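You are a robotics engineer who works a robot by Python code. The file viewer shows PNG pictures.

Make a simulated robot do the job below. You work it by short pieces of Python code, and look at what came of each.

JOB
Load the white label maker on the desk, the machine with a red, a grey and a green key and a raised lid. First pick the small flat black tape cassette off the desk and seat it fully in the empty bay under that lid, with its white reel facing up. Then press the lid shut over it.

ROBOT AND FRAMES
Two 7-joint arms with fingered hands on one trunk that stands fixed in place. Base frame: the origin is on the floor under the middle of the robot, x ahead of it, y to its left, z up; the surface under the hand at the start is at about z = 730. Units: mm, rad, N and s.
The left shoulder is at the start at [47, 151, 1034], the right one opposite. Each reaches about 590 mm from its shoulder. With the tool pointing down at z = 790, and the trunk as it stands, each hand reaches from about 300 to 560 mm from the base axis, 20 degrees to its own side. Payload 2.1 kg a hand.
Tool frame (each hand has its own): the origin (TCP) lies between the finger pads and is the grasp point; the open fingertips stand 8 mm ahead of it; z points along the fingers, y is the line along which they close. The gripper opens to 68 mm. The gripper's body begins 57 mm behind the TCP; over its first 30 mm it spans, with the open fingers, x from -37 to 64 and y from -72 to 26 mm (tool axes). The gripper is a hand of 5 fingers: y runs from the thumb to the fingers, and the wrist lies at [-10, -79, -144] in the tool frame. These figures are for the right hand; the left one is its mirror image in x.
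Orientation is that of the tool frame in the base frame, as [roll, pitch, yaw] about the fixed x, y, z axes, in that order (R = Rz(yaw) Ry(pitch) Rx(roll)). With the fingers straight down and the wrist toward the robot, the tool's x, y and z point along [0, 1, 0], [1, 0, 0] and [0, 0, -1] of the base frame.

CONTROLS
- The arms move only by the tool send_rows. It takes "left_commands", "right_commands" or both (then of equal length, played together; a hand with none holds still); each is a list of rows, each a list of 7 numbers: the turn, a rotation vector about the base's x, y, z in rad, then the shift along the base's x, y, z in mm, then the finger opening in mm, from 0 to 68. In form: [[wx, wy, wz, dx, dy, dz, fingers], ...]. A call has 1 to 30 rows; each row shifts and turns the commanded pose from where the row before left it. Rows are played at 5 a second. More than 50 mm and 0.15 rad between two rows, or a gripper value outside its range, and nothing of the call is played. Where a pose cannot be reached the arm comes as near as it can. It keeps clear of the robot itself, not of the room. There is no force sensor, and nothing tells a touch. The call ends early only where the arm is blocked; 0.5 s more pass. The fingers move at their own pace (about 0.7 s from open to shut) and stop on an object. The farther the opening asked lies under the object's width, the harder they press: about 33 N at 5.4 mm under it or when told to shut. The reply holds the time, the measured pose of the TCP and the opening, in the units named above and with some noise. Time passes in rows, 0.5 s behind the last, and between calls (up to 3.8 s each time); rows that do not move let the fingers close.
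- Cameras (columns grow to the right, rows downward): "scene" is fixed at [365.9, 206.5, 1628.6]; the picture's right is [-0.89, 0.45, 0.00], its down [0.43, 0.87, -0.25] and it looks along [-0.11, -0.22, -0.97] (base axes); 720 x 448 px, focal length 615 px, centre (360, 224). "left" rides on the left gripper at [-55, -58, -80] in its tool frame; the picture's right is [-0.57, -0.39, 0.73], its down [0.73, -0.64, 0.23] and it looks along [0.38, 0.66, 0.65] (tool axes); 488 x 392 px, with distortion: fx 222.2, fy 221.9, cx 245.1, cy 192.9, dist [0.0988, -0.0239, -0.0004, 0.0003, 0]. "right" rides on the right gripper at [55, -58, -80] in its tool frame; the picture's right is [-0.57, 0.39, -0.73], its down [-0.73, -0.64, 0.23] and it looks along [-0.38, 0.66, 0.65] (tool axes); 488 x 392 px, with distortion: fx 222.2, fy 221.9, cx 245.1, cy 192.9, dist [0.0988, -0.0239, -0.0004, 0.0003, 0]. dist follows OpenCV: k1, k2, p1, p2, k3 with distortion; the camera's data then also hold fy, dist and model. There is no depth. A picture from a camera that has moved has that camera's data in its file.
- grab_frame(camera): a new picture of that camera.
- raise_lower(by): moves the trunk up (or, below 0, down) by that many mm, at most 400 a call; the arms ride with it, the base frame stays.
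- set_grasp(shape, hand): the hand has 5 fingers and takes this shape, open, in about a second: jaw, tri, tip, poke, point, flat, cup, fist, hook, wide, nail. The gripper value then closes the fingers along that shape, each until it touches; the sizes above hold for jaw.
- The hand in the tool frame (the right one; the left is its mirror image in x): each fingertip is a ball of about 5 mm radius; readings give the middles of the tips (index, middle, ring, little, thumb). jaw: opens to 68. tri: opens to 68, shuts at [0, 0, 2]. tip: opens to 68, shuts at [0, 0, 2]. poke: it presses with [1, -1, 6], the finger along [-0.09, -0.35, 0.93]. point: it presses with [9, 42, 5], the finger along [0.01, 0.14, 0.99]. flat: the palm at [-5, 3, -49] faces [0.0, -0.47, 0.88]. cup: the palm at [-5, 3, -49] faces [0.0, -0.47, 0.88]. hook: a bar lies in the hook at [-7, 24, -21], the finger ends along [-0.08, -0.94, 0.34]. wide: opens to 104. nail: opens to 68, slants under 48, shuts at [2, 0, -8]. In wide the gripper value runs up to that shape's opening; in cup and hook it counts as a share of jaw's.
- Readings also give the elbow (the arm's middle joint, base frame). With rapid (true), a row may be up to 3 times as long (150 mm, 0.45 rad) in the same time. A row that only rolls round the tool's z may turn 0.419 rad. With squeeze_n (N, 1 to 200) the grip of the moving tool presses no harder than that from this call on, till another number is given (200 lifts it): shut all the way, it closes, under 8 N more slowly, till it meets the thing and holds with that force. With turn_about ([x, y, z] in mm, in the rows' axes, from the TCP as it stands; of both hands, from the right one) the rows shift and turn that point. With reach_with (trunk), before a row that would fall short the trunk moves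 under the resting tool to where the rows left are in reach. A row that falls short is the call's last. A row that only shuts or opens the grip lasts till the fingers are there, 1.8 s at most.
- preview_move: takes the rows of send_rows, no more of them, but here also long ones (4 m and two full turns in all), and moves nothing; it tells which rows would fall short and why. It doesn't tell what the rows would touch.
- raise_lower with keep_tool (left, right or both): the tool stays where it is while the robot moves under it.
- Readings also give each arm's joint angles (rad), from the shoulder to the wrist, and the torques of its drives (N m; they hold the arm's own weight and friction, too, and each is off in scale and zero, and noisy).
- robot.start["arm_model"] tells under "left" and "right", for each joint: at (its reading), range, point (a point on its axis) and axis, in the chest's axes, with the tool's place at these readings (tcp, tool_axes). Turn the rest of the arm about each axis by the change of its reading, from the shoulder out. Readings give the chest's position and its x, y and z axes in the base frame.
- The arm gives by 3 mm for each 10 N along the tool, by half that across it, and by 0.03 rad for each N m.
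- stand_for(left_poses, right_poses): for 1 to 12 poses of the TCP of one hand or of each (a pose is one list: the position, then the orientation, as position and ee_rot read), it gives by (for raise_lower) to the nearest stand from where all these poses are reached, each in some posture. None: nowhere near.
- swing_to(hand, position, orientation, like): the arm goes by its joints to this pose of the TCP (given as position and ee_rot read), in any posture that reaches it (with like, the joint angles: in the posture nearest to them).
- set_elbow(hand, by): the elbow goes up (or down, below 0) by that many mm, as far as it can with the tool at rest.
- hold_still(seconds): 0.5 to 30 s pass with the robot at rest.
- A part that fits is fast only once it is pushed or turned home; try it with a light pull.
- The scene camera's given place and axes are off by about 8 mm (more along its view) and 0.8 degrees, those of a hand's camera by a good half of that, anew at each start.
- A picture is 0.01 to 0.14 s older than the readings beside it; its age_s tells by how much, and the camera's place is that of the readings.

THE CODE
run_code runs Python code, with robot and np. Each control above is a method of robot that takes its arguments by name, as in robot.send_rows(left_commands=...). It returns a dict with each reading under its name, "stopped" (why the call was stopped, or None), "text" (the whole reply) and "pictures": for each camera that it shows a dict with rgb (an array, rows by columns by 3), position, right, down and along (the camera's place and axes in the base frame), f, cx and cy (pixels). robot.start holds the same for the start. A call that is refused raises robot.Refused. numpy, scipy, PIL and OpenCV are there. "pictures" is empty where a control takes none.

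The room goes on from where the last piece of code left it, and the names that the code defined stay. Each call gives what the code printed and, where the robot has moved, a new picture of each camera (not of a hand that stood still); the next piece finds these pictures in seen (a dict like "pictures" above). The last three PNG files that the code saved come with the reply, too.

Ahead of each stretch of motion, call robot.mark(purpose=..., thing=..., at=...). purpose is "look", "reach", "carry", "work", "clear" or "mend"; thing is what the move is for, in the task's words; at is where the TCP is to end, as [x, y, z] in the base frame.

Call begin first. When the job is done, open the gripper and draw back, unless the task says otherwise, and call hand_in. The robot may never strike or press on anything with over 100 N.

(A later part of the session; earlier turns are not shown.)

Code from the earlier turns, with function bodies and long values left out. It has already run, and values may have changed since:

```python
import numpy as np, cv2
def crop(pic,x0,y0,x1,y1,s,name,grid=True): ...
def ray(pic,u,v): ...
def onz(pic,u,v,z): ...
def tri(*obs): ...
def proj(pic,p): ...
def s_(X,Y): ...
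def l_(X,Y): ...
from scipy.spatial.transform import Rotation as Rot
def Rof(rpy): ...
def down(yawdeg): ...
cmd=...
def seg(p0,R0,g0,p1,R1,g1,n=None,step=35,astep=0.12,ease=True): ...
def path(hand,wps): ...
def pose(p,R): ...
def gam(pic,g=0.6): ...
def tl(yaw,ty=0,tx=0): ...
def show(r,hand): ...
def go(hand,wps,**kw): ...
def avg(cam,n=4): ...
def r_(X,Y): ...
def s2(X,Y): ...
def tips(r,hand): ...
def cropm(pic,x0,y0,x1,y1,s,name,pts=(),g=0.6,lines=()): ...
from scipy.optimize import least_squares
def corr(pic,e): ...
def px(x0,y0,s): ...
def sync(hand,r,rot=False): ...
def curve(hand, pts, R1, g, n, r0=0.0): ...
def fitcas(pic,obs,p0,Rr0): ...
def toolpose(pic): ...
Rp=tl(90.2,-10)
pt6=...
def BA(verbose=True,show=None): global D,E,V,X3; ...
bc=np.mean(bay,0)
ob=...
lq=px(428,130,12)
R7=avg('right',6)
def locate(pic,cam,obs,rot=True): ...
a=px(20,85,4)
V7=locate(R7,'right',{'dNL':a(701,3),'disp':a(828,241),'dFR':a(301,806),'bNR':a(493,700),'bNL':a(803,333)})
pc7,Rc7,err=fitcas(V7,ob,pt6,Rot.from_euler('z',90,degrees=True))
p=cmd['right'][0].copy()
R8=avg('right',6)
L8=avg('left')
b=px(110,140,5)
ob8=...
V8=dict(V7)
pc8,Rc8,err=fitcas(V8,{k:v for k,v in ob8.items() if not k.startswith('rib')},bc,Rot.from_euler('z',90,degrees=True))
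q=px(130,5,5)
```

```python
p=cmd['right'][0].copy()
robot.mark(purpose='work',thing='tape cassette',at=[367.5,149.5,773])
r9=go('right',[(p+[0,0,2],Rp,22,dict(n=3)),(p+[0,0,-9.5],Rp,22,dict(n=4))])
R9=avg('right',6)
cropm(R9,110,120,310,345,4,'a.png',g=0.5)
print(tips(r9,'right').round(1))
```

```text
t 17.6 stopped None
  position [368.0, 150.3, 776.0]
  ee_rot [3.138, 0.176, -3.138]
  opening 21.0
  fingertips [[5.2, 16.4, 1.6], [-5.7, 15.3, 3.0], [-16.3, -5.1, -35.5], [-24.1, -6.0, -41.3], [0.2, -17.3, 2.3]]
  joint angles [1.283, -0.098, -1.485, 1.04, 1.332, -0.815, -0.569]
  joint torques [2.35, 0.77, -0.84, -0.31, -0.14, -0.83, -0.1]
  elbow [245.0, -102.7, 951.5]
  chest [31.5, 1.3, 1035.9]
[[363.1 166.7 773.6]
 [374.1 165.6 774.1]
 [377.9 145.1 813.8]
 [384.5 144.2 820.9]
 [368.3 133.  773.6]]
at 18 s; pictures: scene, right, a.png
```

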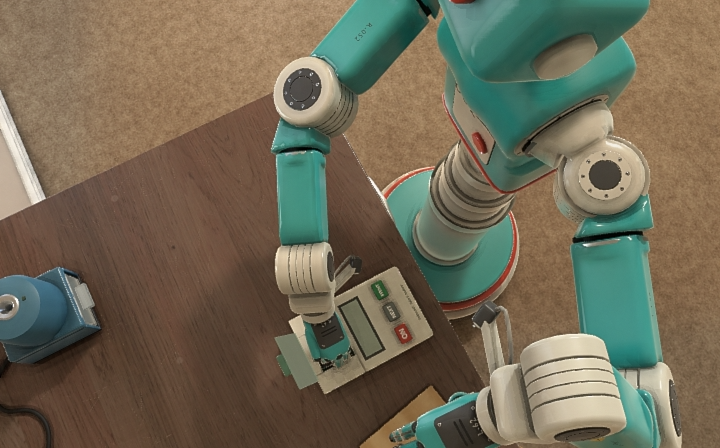

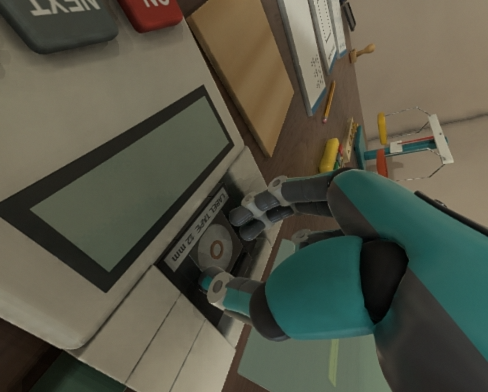

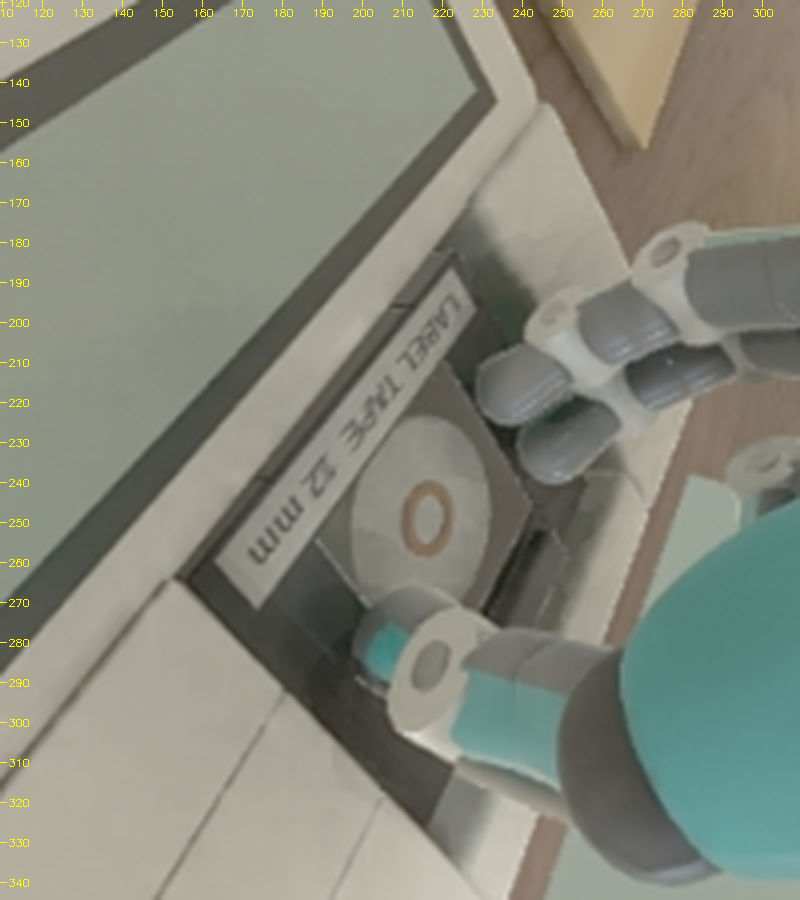

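```python
wps=curve('right',[[366,147,808],[356,90,842],[345,-40,850]],tl(60,-10),(22,68),10,r0=0.2)
rows,_=path('right',wps)
pv=robot.preview_move(right_commands=rows)['text'];print(pv)
if pv.startswith('every row'):
    robot.mark(purpose='clear',thing='tape cassette',at=[345,-40,850])
    r10=go('right',wps)
    robot.mark(purpose='reach',thing='lid',at=[447,150,822])
    r11=robot.set_grasp(shape='poke',hand='left');show(r11,'left')
    S11=avg('scene');L11=avg('left');R11=avg('right')
    cropm(S11,270,280,370,400,8,'a.png',g=0.8)
    cropm(L11,368,75,488,245,6,'b.png')
```

```text
every row is in reach
right fingertips at the last pose, as now bent (base frame): [[349.0, -23.0, 848.0], [358.0, -29.0, 849.0], [352.0, -49.0, 890.0], [357.0, -53.0, 895.0], [337.0, -54.0, 849.0]]
t 20.7 stopped None
  position [346.0, -38.1, 851.3]
  ee_rot [-3.139, 0.173, 2.619]
  opening 65.8
  fingertips [[5.7, 38.0, 2.0], [-5.4, 38.9, 2.8], [-16.3, -5.1, -35.5], [-24.1, -6.0, -41.3], [0.0, -38.7, 1.0]]
  joint angles [1.428, 0.792, -1.447, 2.117, 1.033, -1.031, 0.293]
  joint torques [4.43, 0.3, 2.48, 0.5, -0.04, 0.21, 0.01]
  elbow [212.0, -287.7, 994.2]
  chest [31.9, 1.0, 1036.2]
t 22.3 stopped None
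  position [313.9, 271.8, 1056.8]
  ee_rot [-3.139, 0.001, 1.571]
  opening 0.0
  fingertips [[-1.3, 2.1, 3.3], [5.7, -1.7, -28.6], [17.8, -5.0, -31.7], [25.3, -5.8, -36.7], [-7.4, 1.1, -24.3]]
  joint angles [1.415, 1.176, -0.319, 1.934, 1.386, -2.012, 0.51]
  joint torques [3.86, 1.04, 1.87, -0.01, -0.15, 0.14, -0.01]
  elbow [143.5, 345.9, 1032.7]
  chest [31.9, 1.0, 1036.2]
at 22 s; pictures: scene, right, left, a.png, b.png
```

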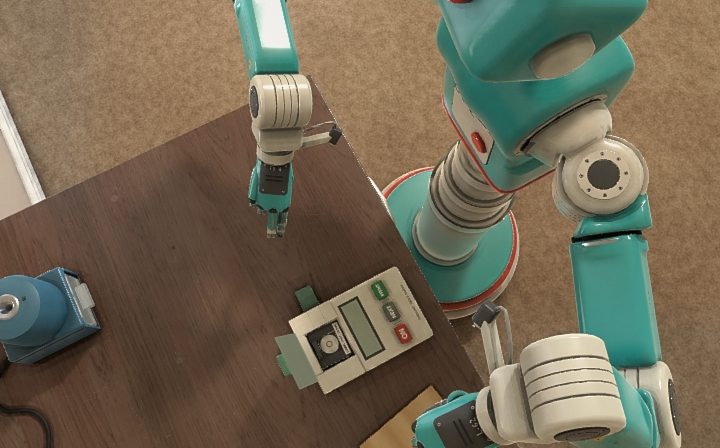

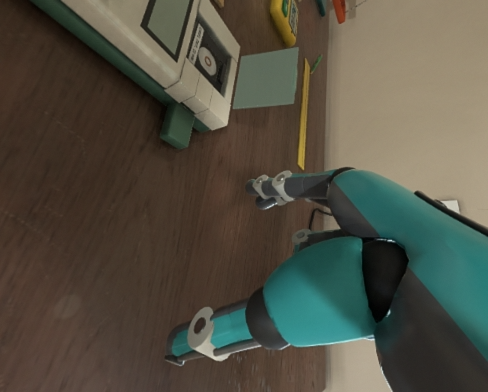

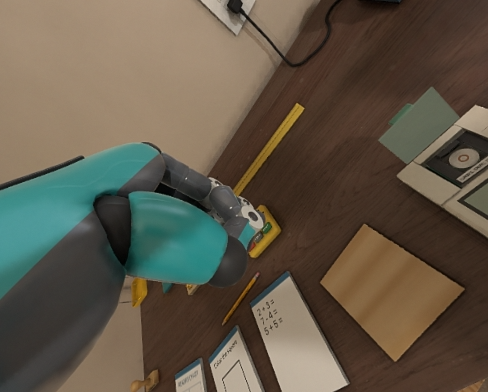

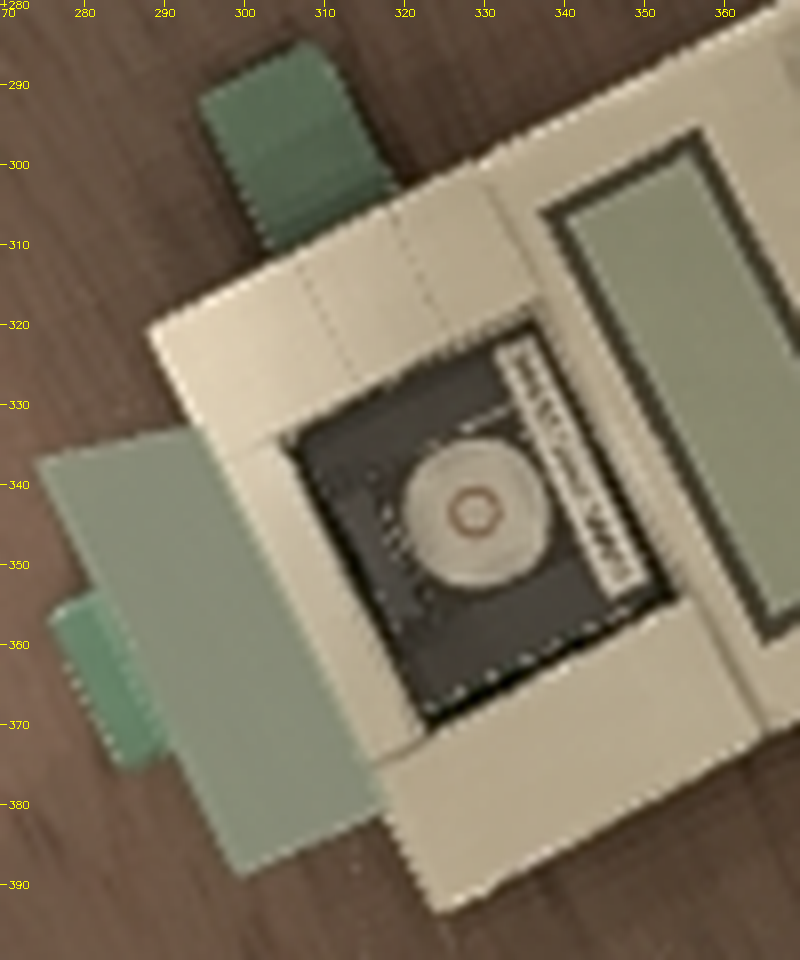

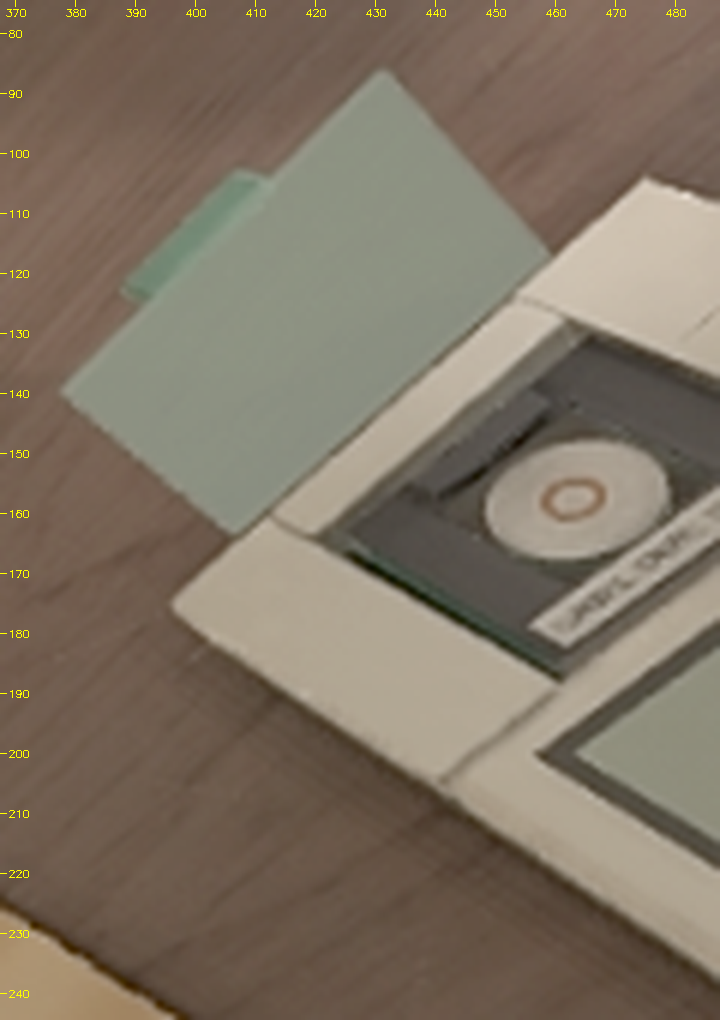

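```python
sync('left',r11);cmd['left'][0]=np.array([314.4,272.0,1056.5]);cmd['left'][1]=down(0)
Rl=down(0);boff=Rl.apply([-1.3,2.1,3.3]);H=np.array([405.,150,775])
def arc(phi,rho): return H+rho*np.array([-np.cos(np.radians(phi)),0,np.sin(np.radians(phi))])-boff
st=arc(132,65);print(st)
wps=curve('left',[[400,190,945],[447,152,868],st],Rl,68,12)
arcp=[arc(*a) for a in [(126,61),(119,57.5),(110,54),(100,52),(89,51),(77,50),(65,49.5),(53,49.5),(41,49.5),(30,49.5),(21,49.5),(14,49.5)]]
rows,_=path('left',wps+[(p,Rl,68,dict(n=1)) for p in arcp]+[(arc(1,49),Rl,68,dict(n=2))])
pv=robot.preview_move(left_commands=rows)['text'];print(pv)
if pv.startswith('every row'):
    robot.mark(purpose='reach',thing='lid',at=[float(v) for v in st])
    r12=go('left',wps)
    L12=avg('left');R12=avg('right')
    print(tips(r12,'left').round(1))
    cropm(corr(R12,E['right']),150,0,370,160,5,'a.png',tips(r12,'left')[:1])
```

```text
[446.39348941 151.3        826.60441366]
every row is in reach
left fingertips at the last pose, as now bent (base frame): [[355.0, 149.0, 777.0], [350.0, 156.0, 807.0], [347.0, 167.0, 812.0], [346.0, 175.0, 817.0], [353.0, 143.0, 805.0]]
t 25.8 stopped None
  position [443.3, 153.6, 827.0]
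  ee_rot [-3.139, -0.001, 1.571]
  opening 0.0
  fingertips [[-2.0, -0.2, 1.1], [5.7, -1.5, -31.3], [16.4, -5.0, -35.6], [23.7, -6.4, -40.9], [-4.7, -1.8, -26.8]]
  joint angles [1.059, 0.73, -0.941, 1.669, 0.686, -1.292, 0.763]
  joint torques [5.64, 1.62, 2.88, 1.38, -0.15, 0.11, 0.06]
  elbow [199.9, 279.7, 945.3]
  chest [31.7, 1.5, 1037.9]
[[443.1 151.6 825.9]
 [441.9 159.3 858.3]
 [438.4 170.  862.6]
 [437.  177.3 867.9]
 [441.6 148.9 853.8]]
at 26 s; pictures: scene, left, a.png
```

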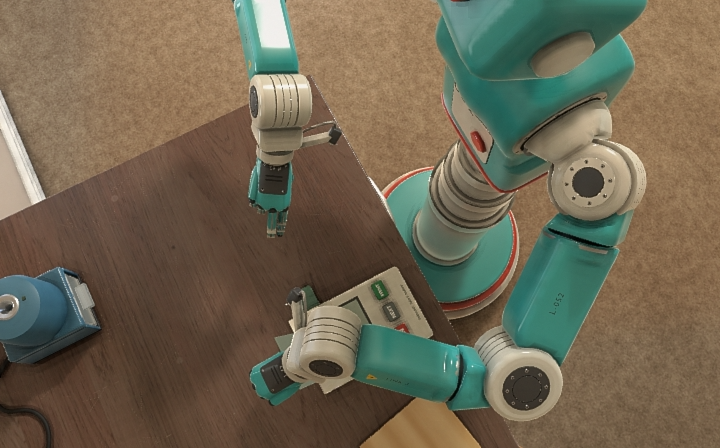

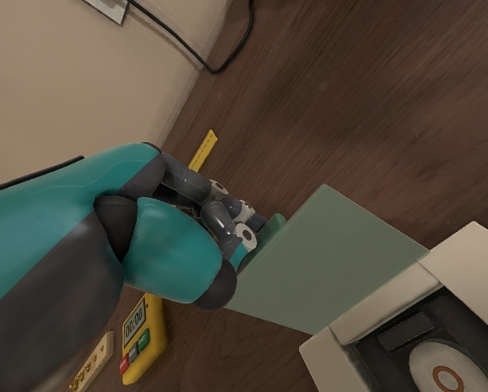

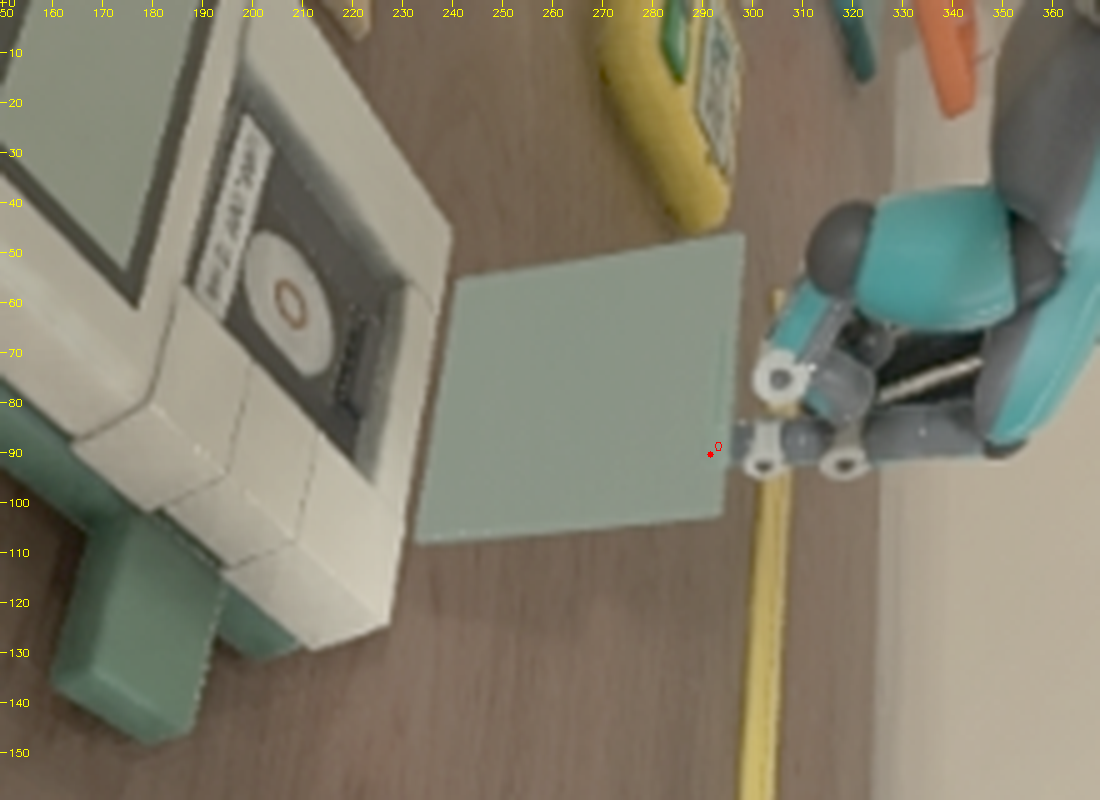

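```python
R12c=corr(R12,E['right']);L12c=corr(L12,E['left'])
cropm(L12c,190,170,340,320,6,'a.png',tips(r12,'left')[:1])
q=px(150,0,5)
print('thumb IP',tri((R12c,*q(780,379)),(L12c,246.5,236)))
print('thumb MCP',tri((R12c,*q(850,250)),(L12c,215,285)))
print('lidR',tri((R12c,*q(722,515)),(L12c,324,183.5)))
print('lidBR',tri((R12c,*q(413,545)),(V['R5'],*px(130,5,5)(588,885))))
print(toolpose)
print(L12['position']-Rl.apply([-55,-58,-80]))
```

```text
thumb IP (array([425.8, 144.1, 848.6]), [0.1, 0.1])
thumb MCP (array([408.8, 146.2, 867.3]), [0.1, 0.1])
lidR (array([423.5, 113.6, 839.3]), [0.3, 0.3])
lidBR (array([401.4, 113. , 778.9]), [0.8, 0.8])
<function toolpose at 0x7f4999a0eb60>
[444.3 153.3 826.7]
at 26 s; pictures: a.png
```

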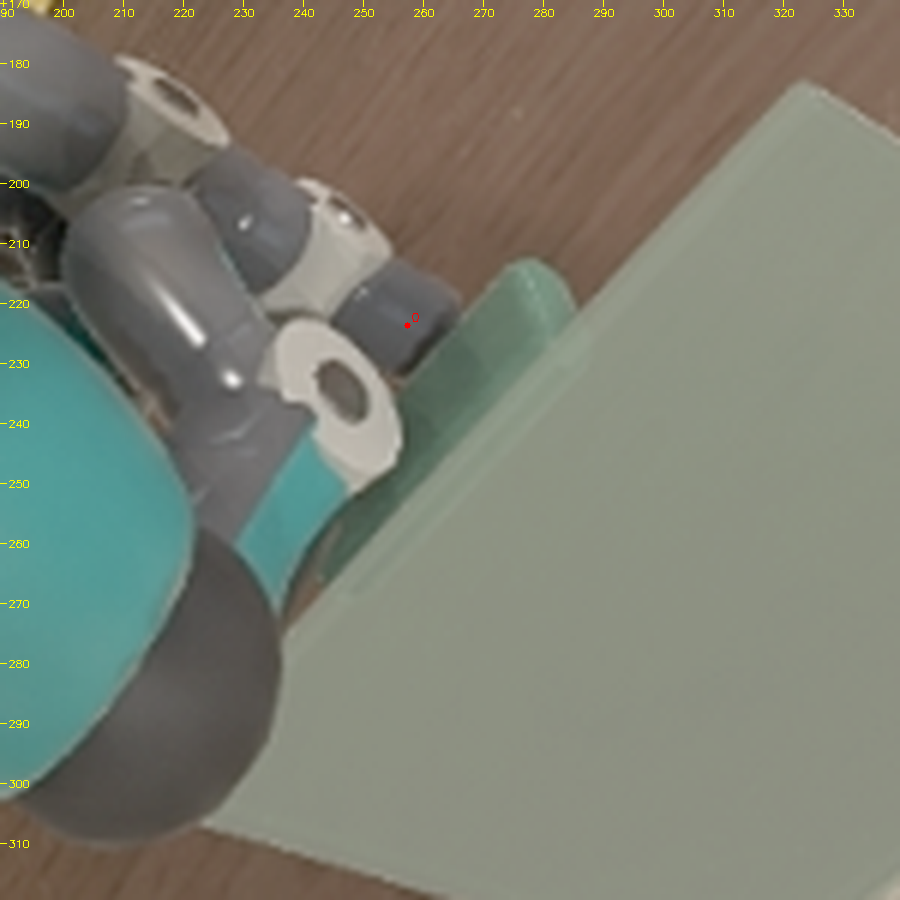

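```python
boff=Rl.apply([-2,-0.2,1.1])
arcp=[arc(*a) for a in [(125,63),(116,60),(105,57.5),(93,55),(80,53),(67,51.5),(54,50),(42,49),(31,48.5),(22,48.5),(15,48.5),(10,48.5)]]
fin=np.array([357.,150,776.5])-boff
wps=[(p,Rl,68,dict(n=1)) for p in arcp]+[(fin,Rl,68,dict(n=3))]
robot.mark(purpose='work',thing='lid',at=[float(v) for v in fin])
r13=go('left',wps)
L13=avg('left');R13=avg('right')
print(tips(r13,'left').round(1))
cropm(corr(R13,E['right']),130,0,310,150,6,'a.png',tips(r13,'left')[:1])
cropm(L13,170,90,400,340,4,'b.png')
```

```text
t 29.1 stopped None
  position [356.8, 152.7, 781.3]
  ee_rot [3.138, 0.0, 1.571]
  opening 0.0
  fingertips [[-1.8, -1.2, 1.0], [5.7, -1.5, -31.3], [16.4, -5.0, -35.6], [23.7, -6.4, -40.9], [-4.7, -1.8, -26.8]]
  joint angles [0.737, 0.953, -0.96, 2.11, 0.475, -1.272, 1.044]
  joint torques [0.76, 1.43, -0.19, -0.05, 0.77, -0.44, -0.09]
  elbow [142.3, 313.0, 926.6]
  chest [30.0, 0.5, 1038.0]
[[355.6 150.9 780.3]
 [355.2 158.4 812.6]
 [351.7 169.1 816.9]
 [350.2 176.4 822.2]
 [354.9 148.  808.1]]
at 29 s; pictures: scene, left, a.png, b.png
```

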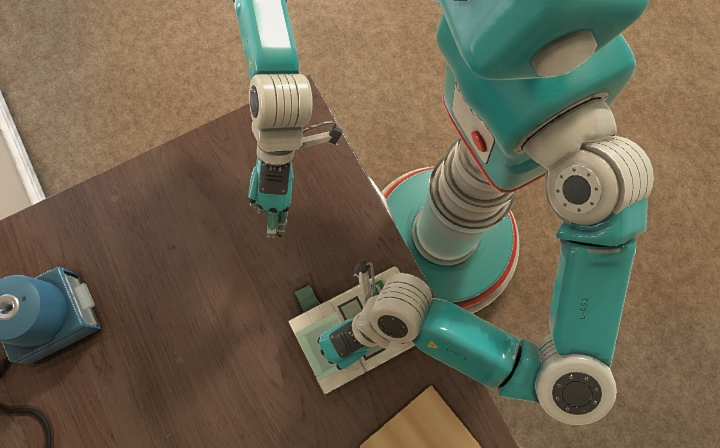

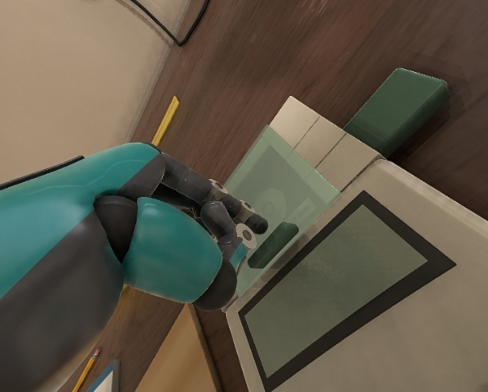

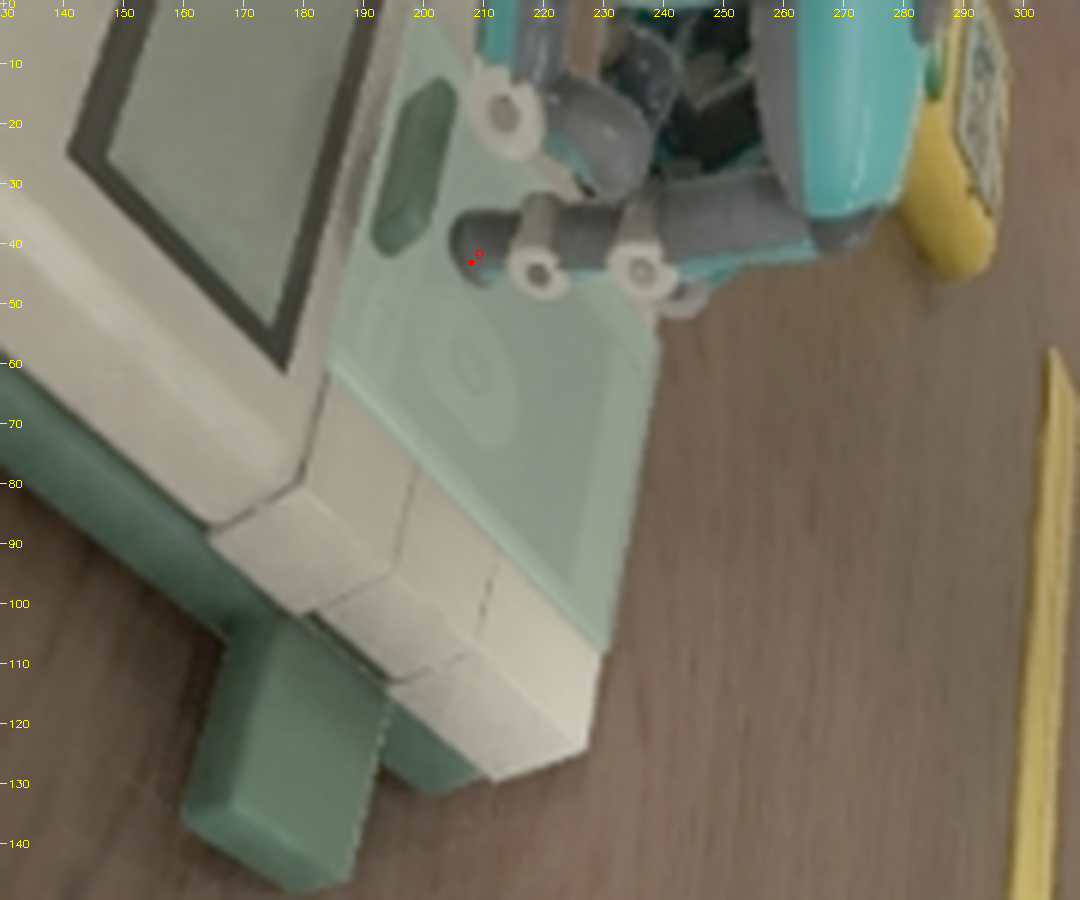

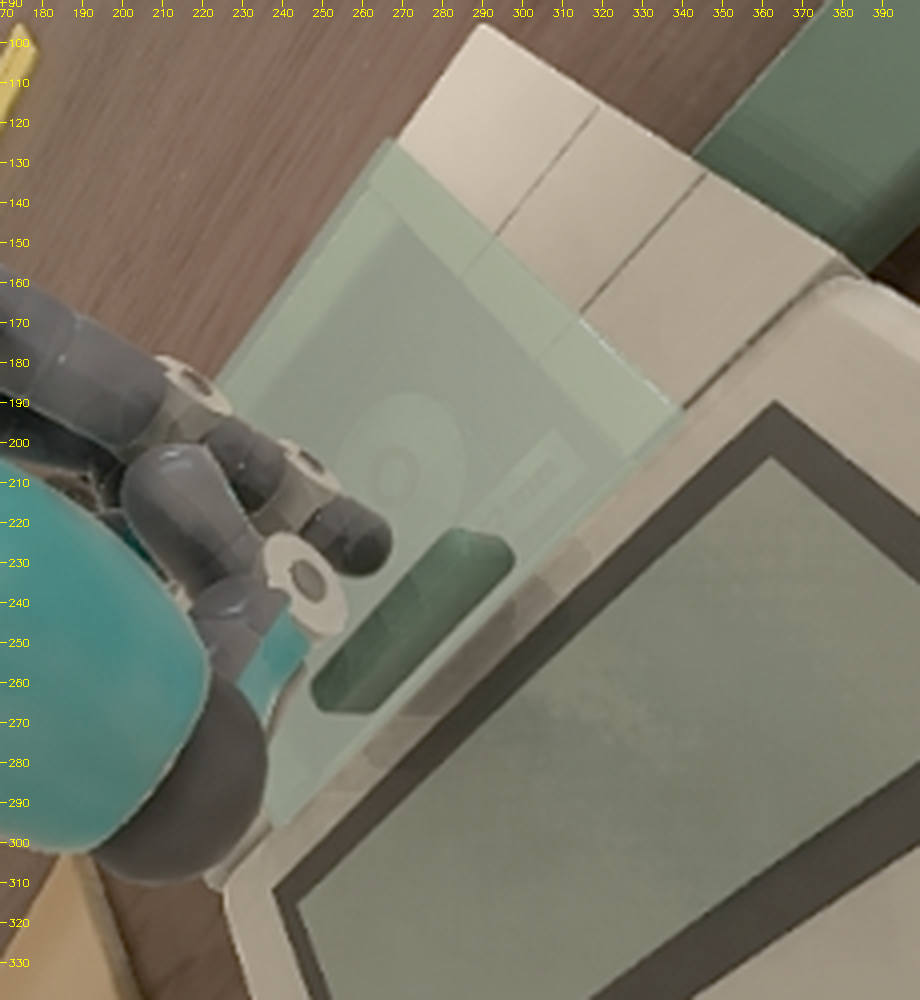

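```python
R13=avg('right',8)
cropm(R13,170,45,245,125,12,'a.png',g=0.9)
cropm(L13,255,110,375,230,8,'b.png',g=0.9)
R13c=corr(R13,E['right'])
print([ (z,proj(R13c,[341,113.6,z]).round(1),proj(R13c,[404,113.6,z]).round(1)) for z in (772.1,775.1,778)], proj(R13c,X3['dFR']),proj(R13c,X3['mFR']))
```

```text
[(772.1, array([182. ,  65.1]), array([228.1, 111.9])), (775.1, array([184.3,  63.6]), array([230.3, 111. ])), (778, array([186.6,  62.1]), array([232.4, 110.2]))] [176.0503611   64.40372516] [226.04643915 127.19479659]
at 29 s; pictures: a.png, b.png
```

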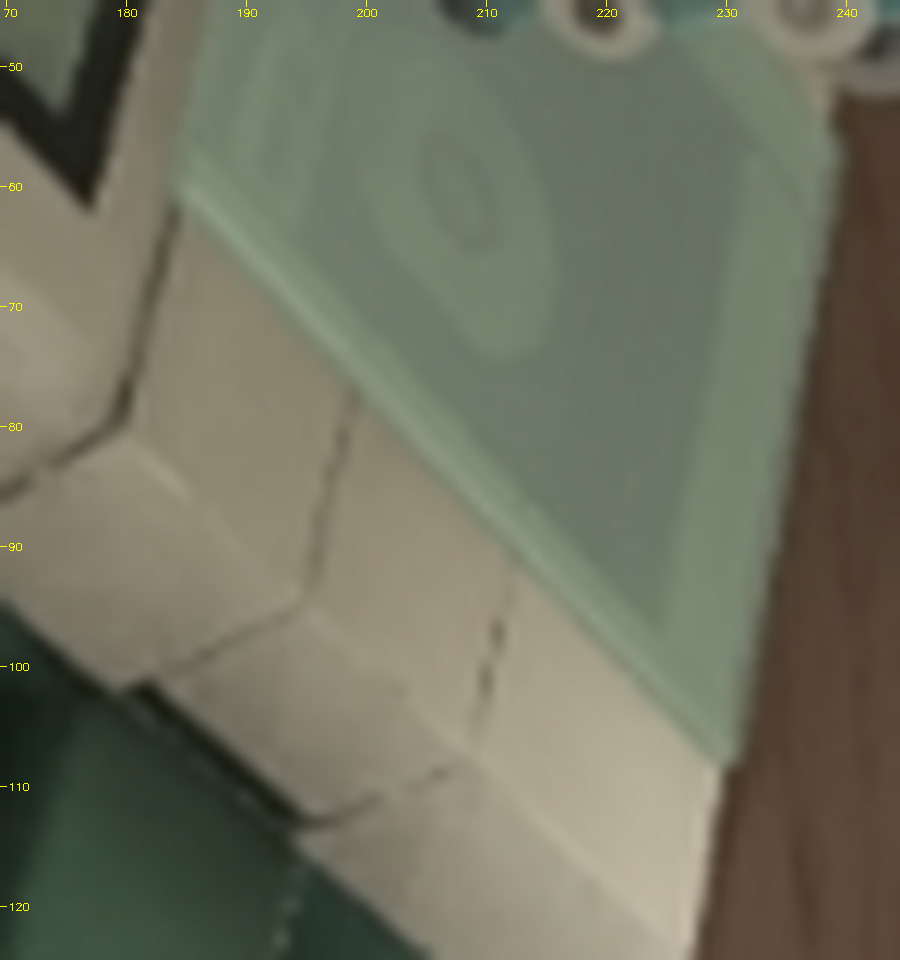

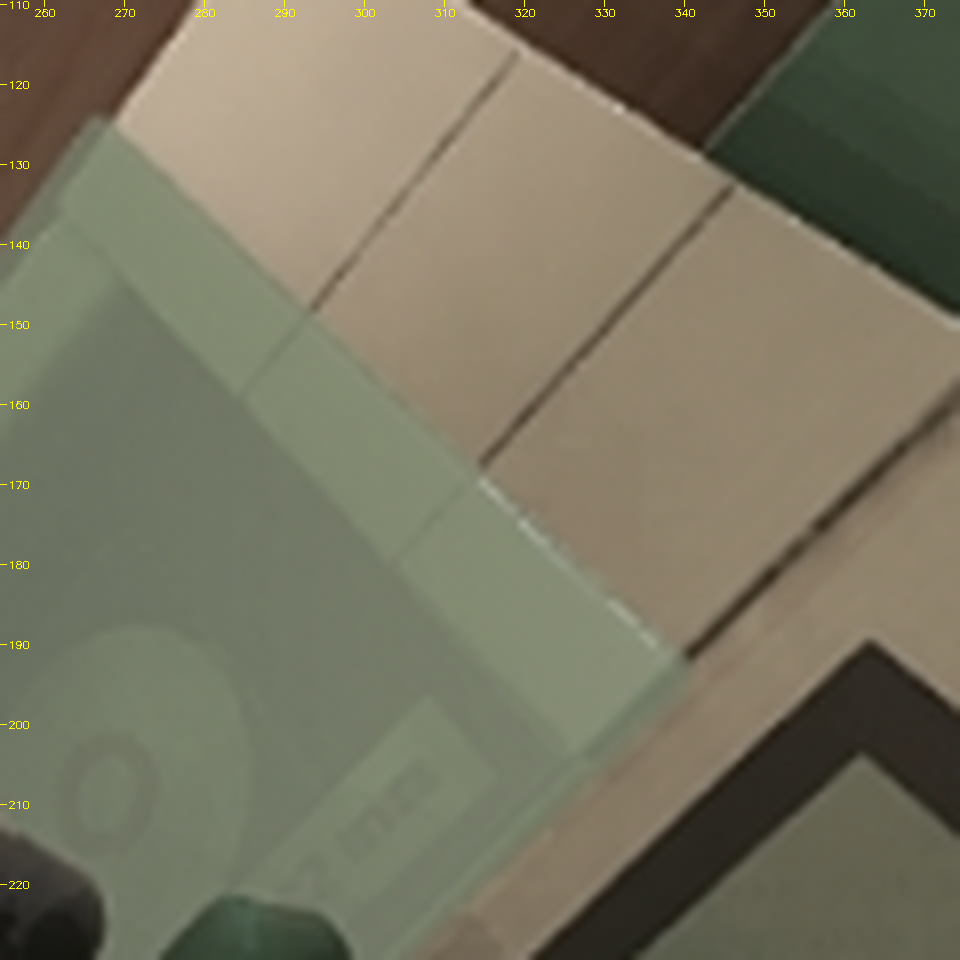

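```python
robot.mark(purpose='clear',thing='lid',at=[350,260,900])
p=cmd['left'][0]+[0,2,34]
r14=go('left',[(p,Rl,68,dict(n=3))])
L14=avg('left');R14=avg('right',8)
cropm(R14,170,45,245,125,12,'a.png',g=0.9)
cropm(L14,230,110,420,330,4,'b.png',g=0.8)
```

```text
t 30.0 stopped None
  position [353.7, 152.4, 813.1]
  ee_rot [-3.138, 0.002, 1.571]
  opening 0.0
  fingertips [[-1.0, 0.7, 2.2], [5.7, -1.5, -31.3], [16.4, -5.0, -35.6], [23.7, -6.4, -40.9], [-4.7, -1.8, -26.8]]
  joint angles [0.805, 0.977, -0.909, 2.189, 0.579, -1.377, 1.028]
  joint torques [4.25, 2.37, 2.93, 0.87, -0.15, 0.19, -0.01]
  elbow [146.2, 320.8, 939.5]
  chest [31.6, 0.6, 1038.2]
at 30 s; pictures: scene, left, a.png, b.png
```

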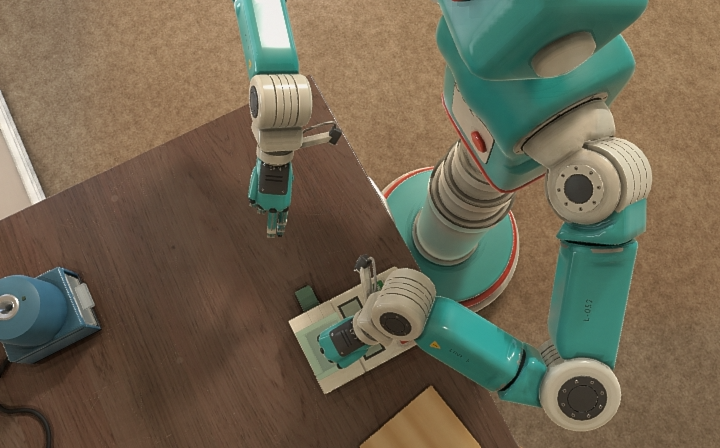

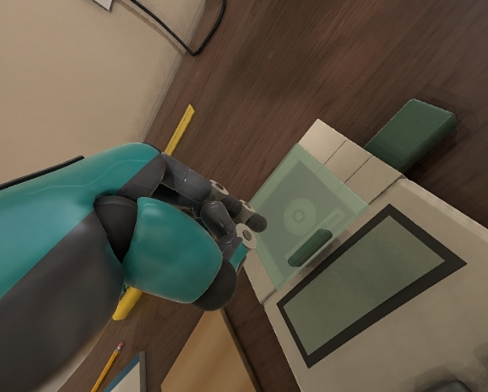

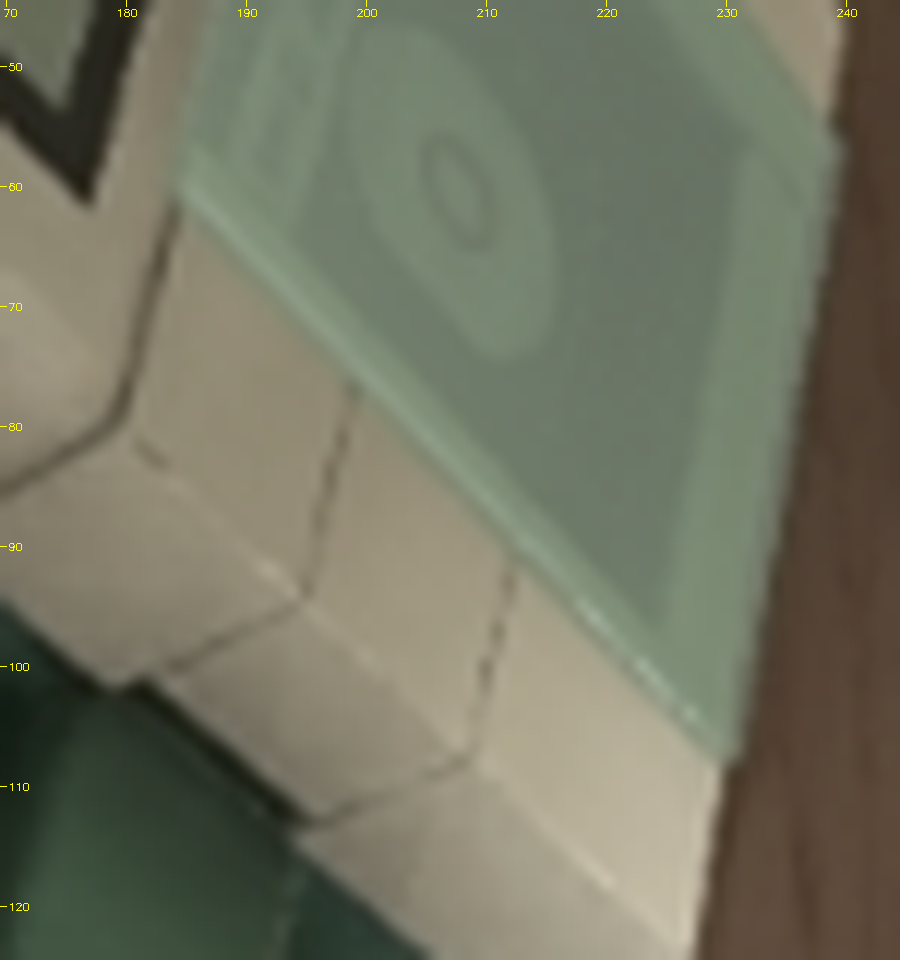

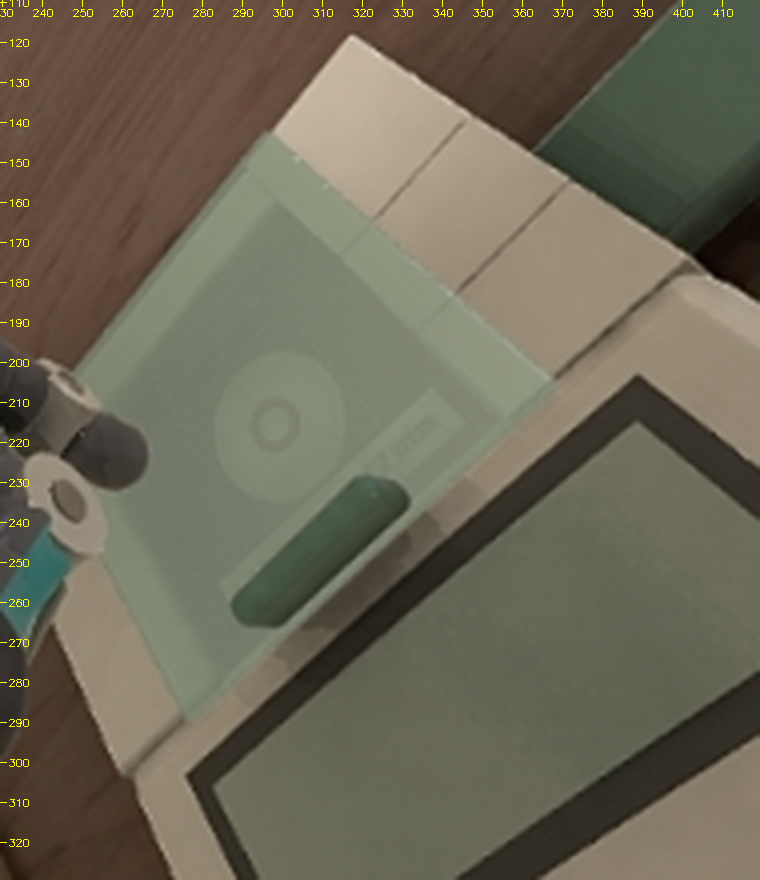

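```python
wps=curve('left',[[354,190,880],[345,280,950]],Rl,68,6)
rows,_=path('left',wps)
pv=robot.preview_move(left_commands=rows)['text'];print(pv)
if pv.startswith('every row'):
    robot.mark(purpose='clear',thing='lid',at=[345,280,950])
    r15=go('left',wps)
    r16=robot.set_grasp(shape='jaw',hand='left');show(r16,'left')
    S16=avg('scene');R16=avg('right',8)
    cropm(S16,265,255,445,405,6,'a.png',g=0.9)
    cropm(R16,170,45,245,125,12,'b.png',g=0.9)
```

```text
every row is in reach
left fingertips at the last pose, as now bent (base frame): [[344.0, 278.0, 949.0], [341.0, 285.0, 982.0], [338.0, 296.0, 987.0], [337.0, 303.0, 992.0], [341.0, 275.0, 978.0]]
t 32.2 stopped None
  position [346.9, 278.6, 951.7]
  ee_rot [-3.138, 0.004, 1.571]
  opening 0.0
  fingertips [[-1.0, 0.7, 2.2], [5.7, -1.5, -31.3], [16.4, -5.0, -35.6], [23.7, -6.4, -40.9], [-4.7, -1.8, -26.8]]
  joint angles [1.0, 1.468, -0.546, 2.042, 1.335, -1.34, 0.539]
  joint torques [2.49, 3.18, 2.6, 0.3, -0.21, 0.22, 0.05]
  elbow [88.5, 368.4, 1028.4]
  chest [31.1, 1.0, 1038.2]
t 33.1 stopped None
  position [346.9, 278.5, 951.6]
  ee_rot [-3.138, 0.004, 1.571]
  opening 62.5
  fingertips [[-4.0, 38.1, 1.5], [8.7, 34.7, 3.1], [19.0, 32.3, 0.9], [28.9, 31.8, -10.3], [-0.6, -37.3, 1.5]]
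  joint angles [1.0, 1.468, -0.546, 2.042, 1.333, -1.34, 0.539]
  joint torques [3.08, 2.91, 2.84, -0.05, -0.14, 0.2, 0.01]
  elbow [88.5, 368.4, 1028.4]
  chest [31.1, 1.0, 1038.2]
at 33 s; pictures: scene, left, a.png, b.png
```

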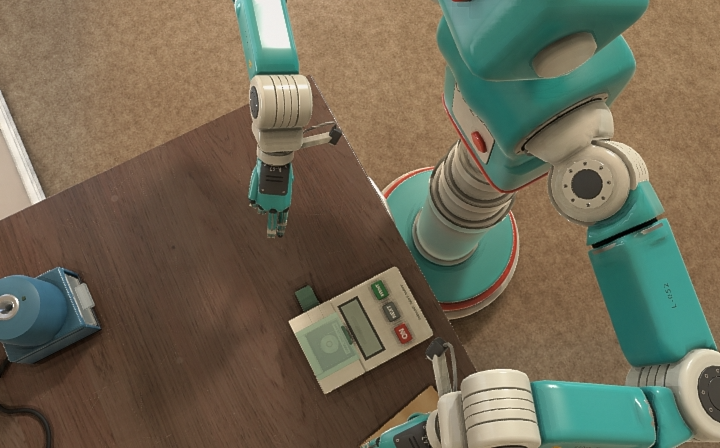

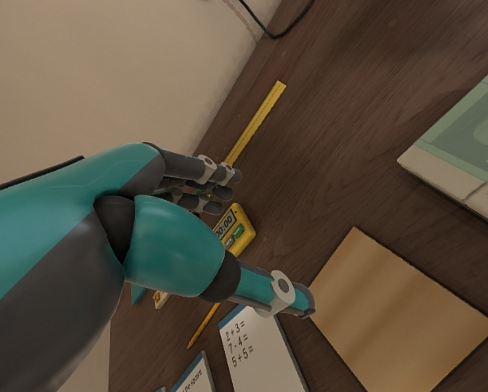

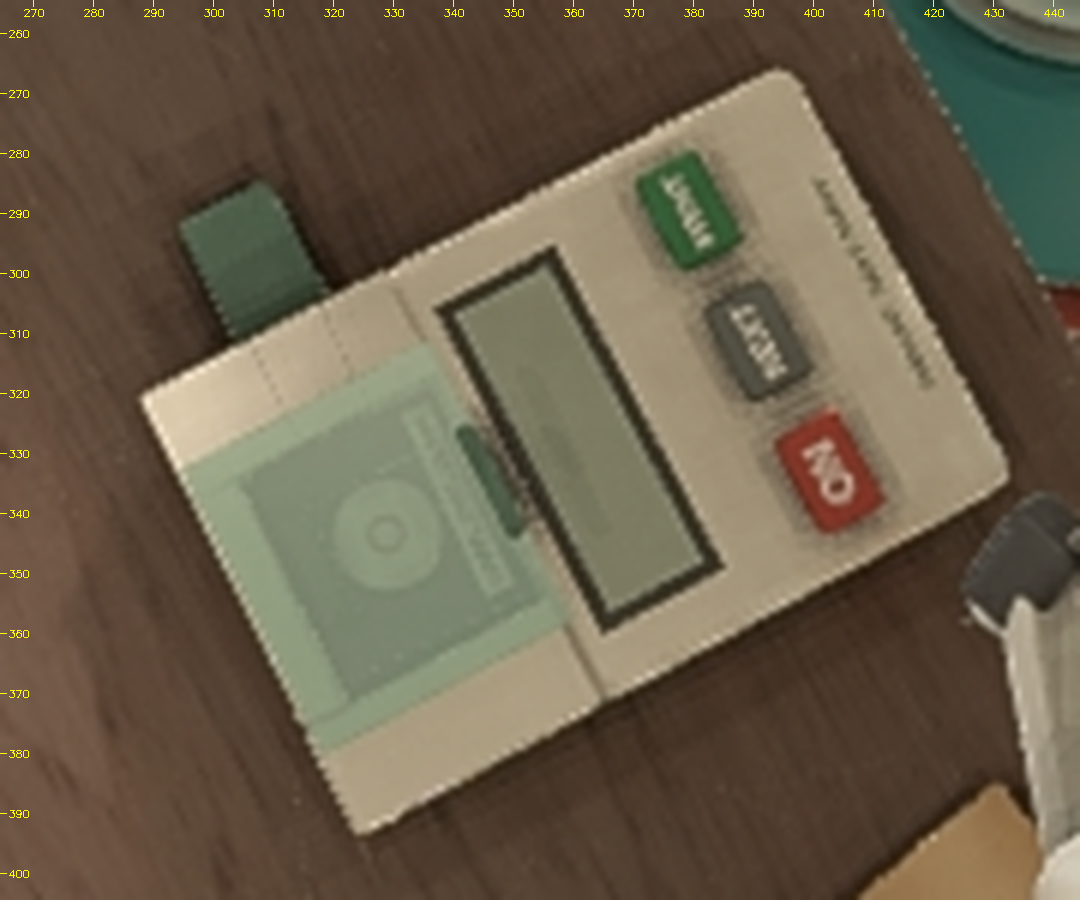

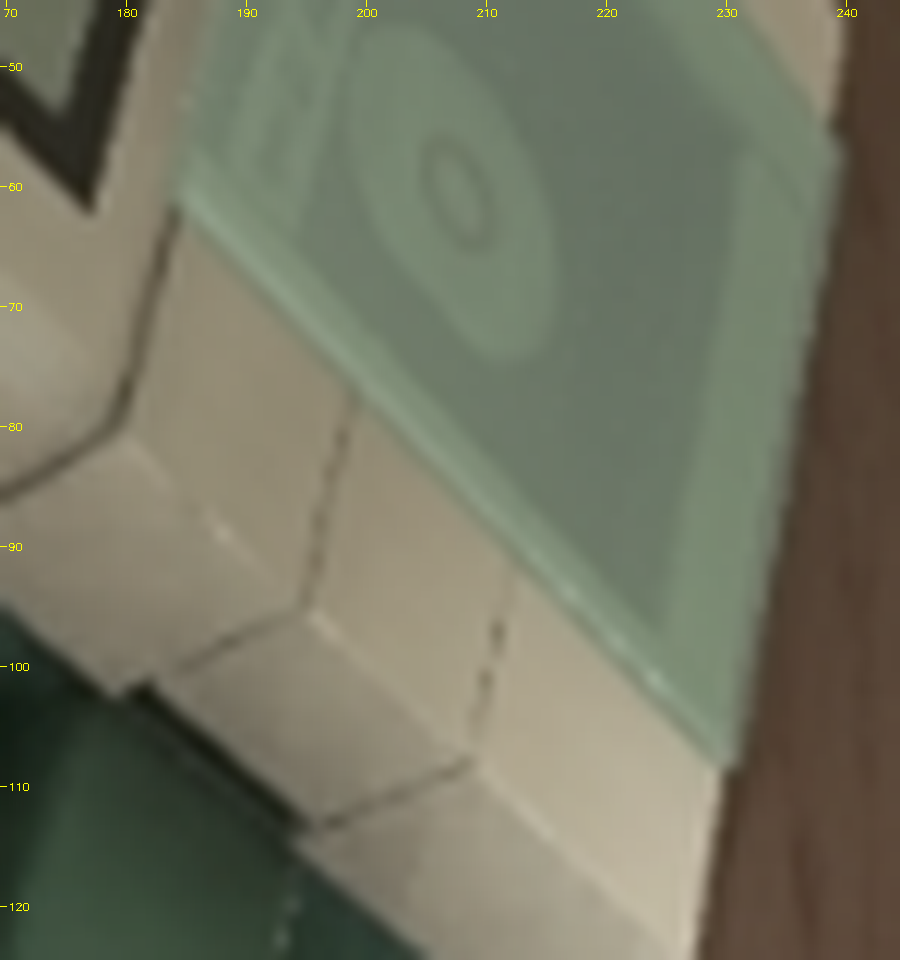

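Request:
hand_in()

```text
Handed in.
```

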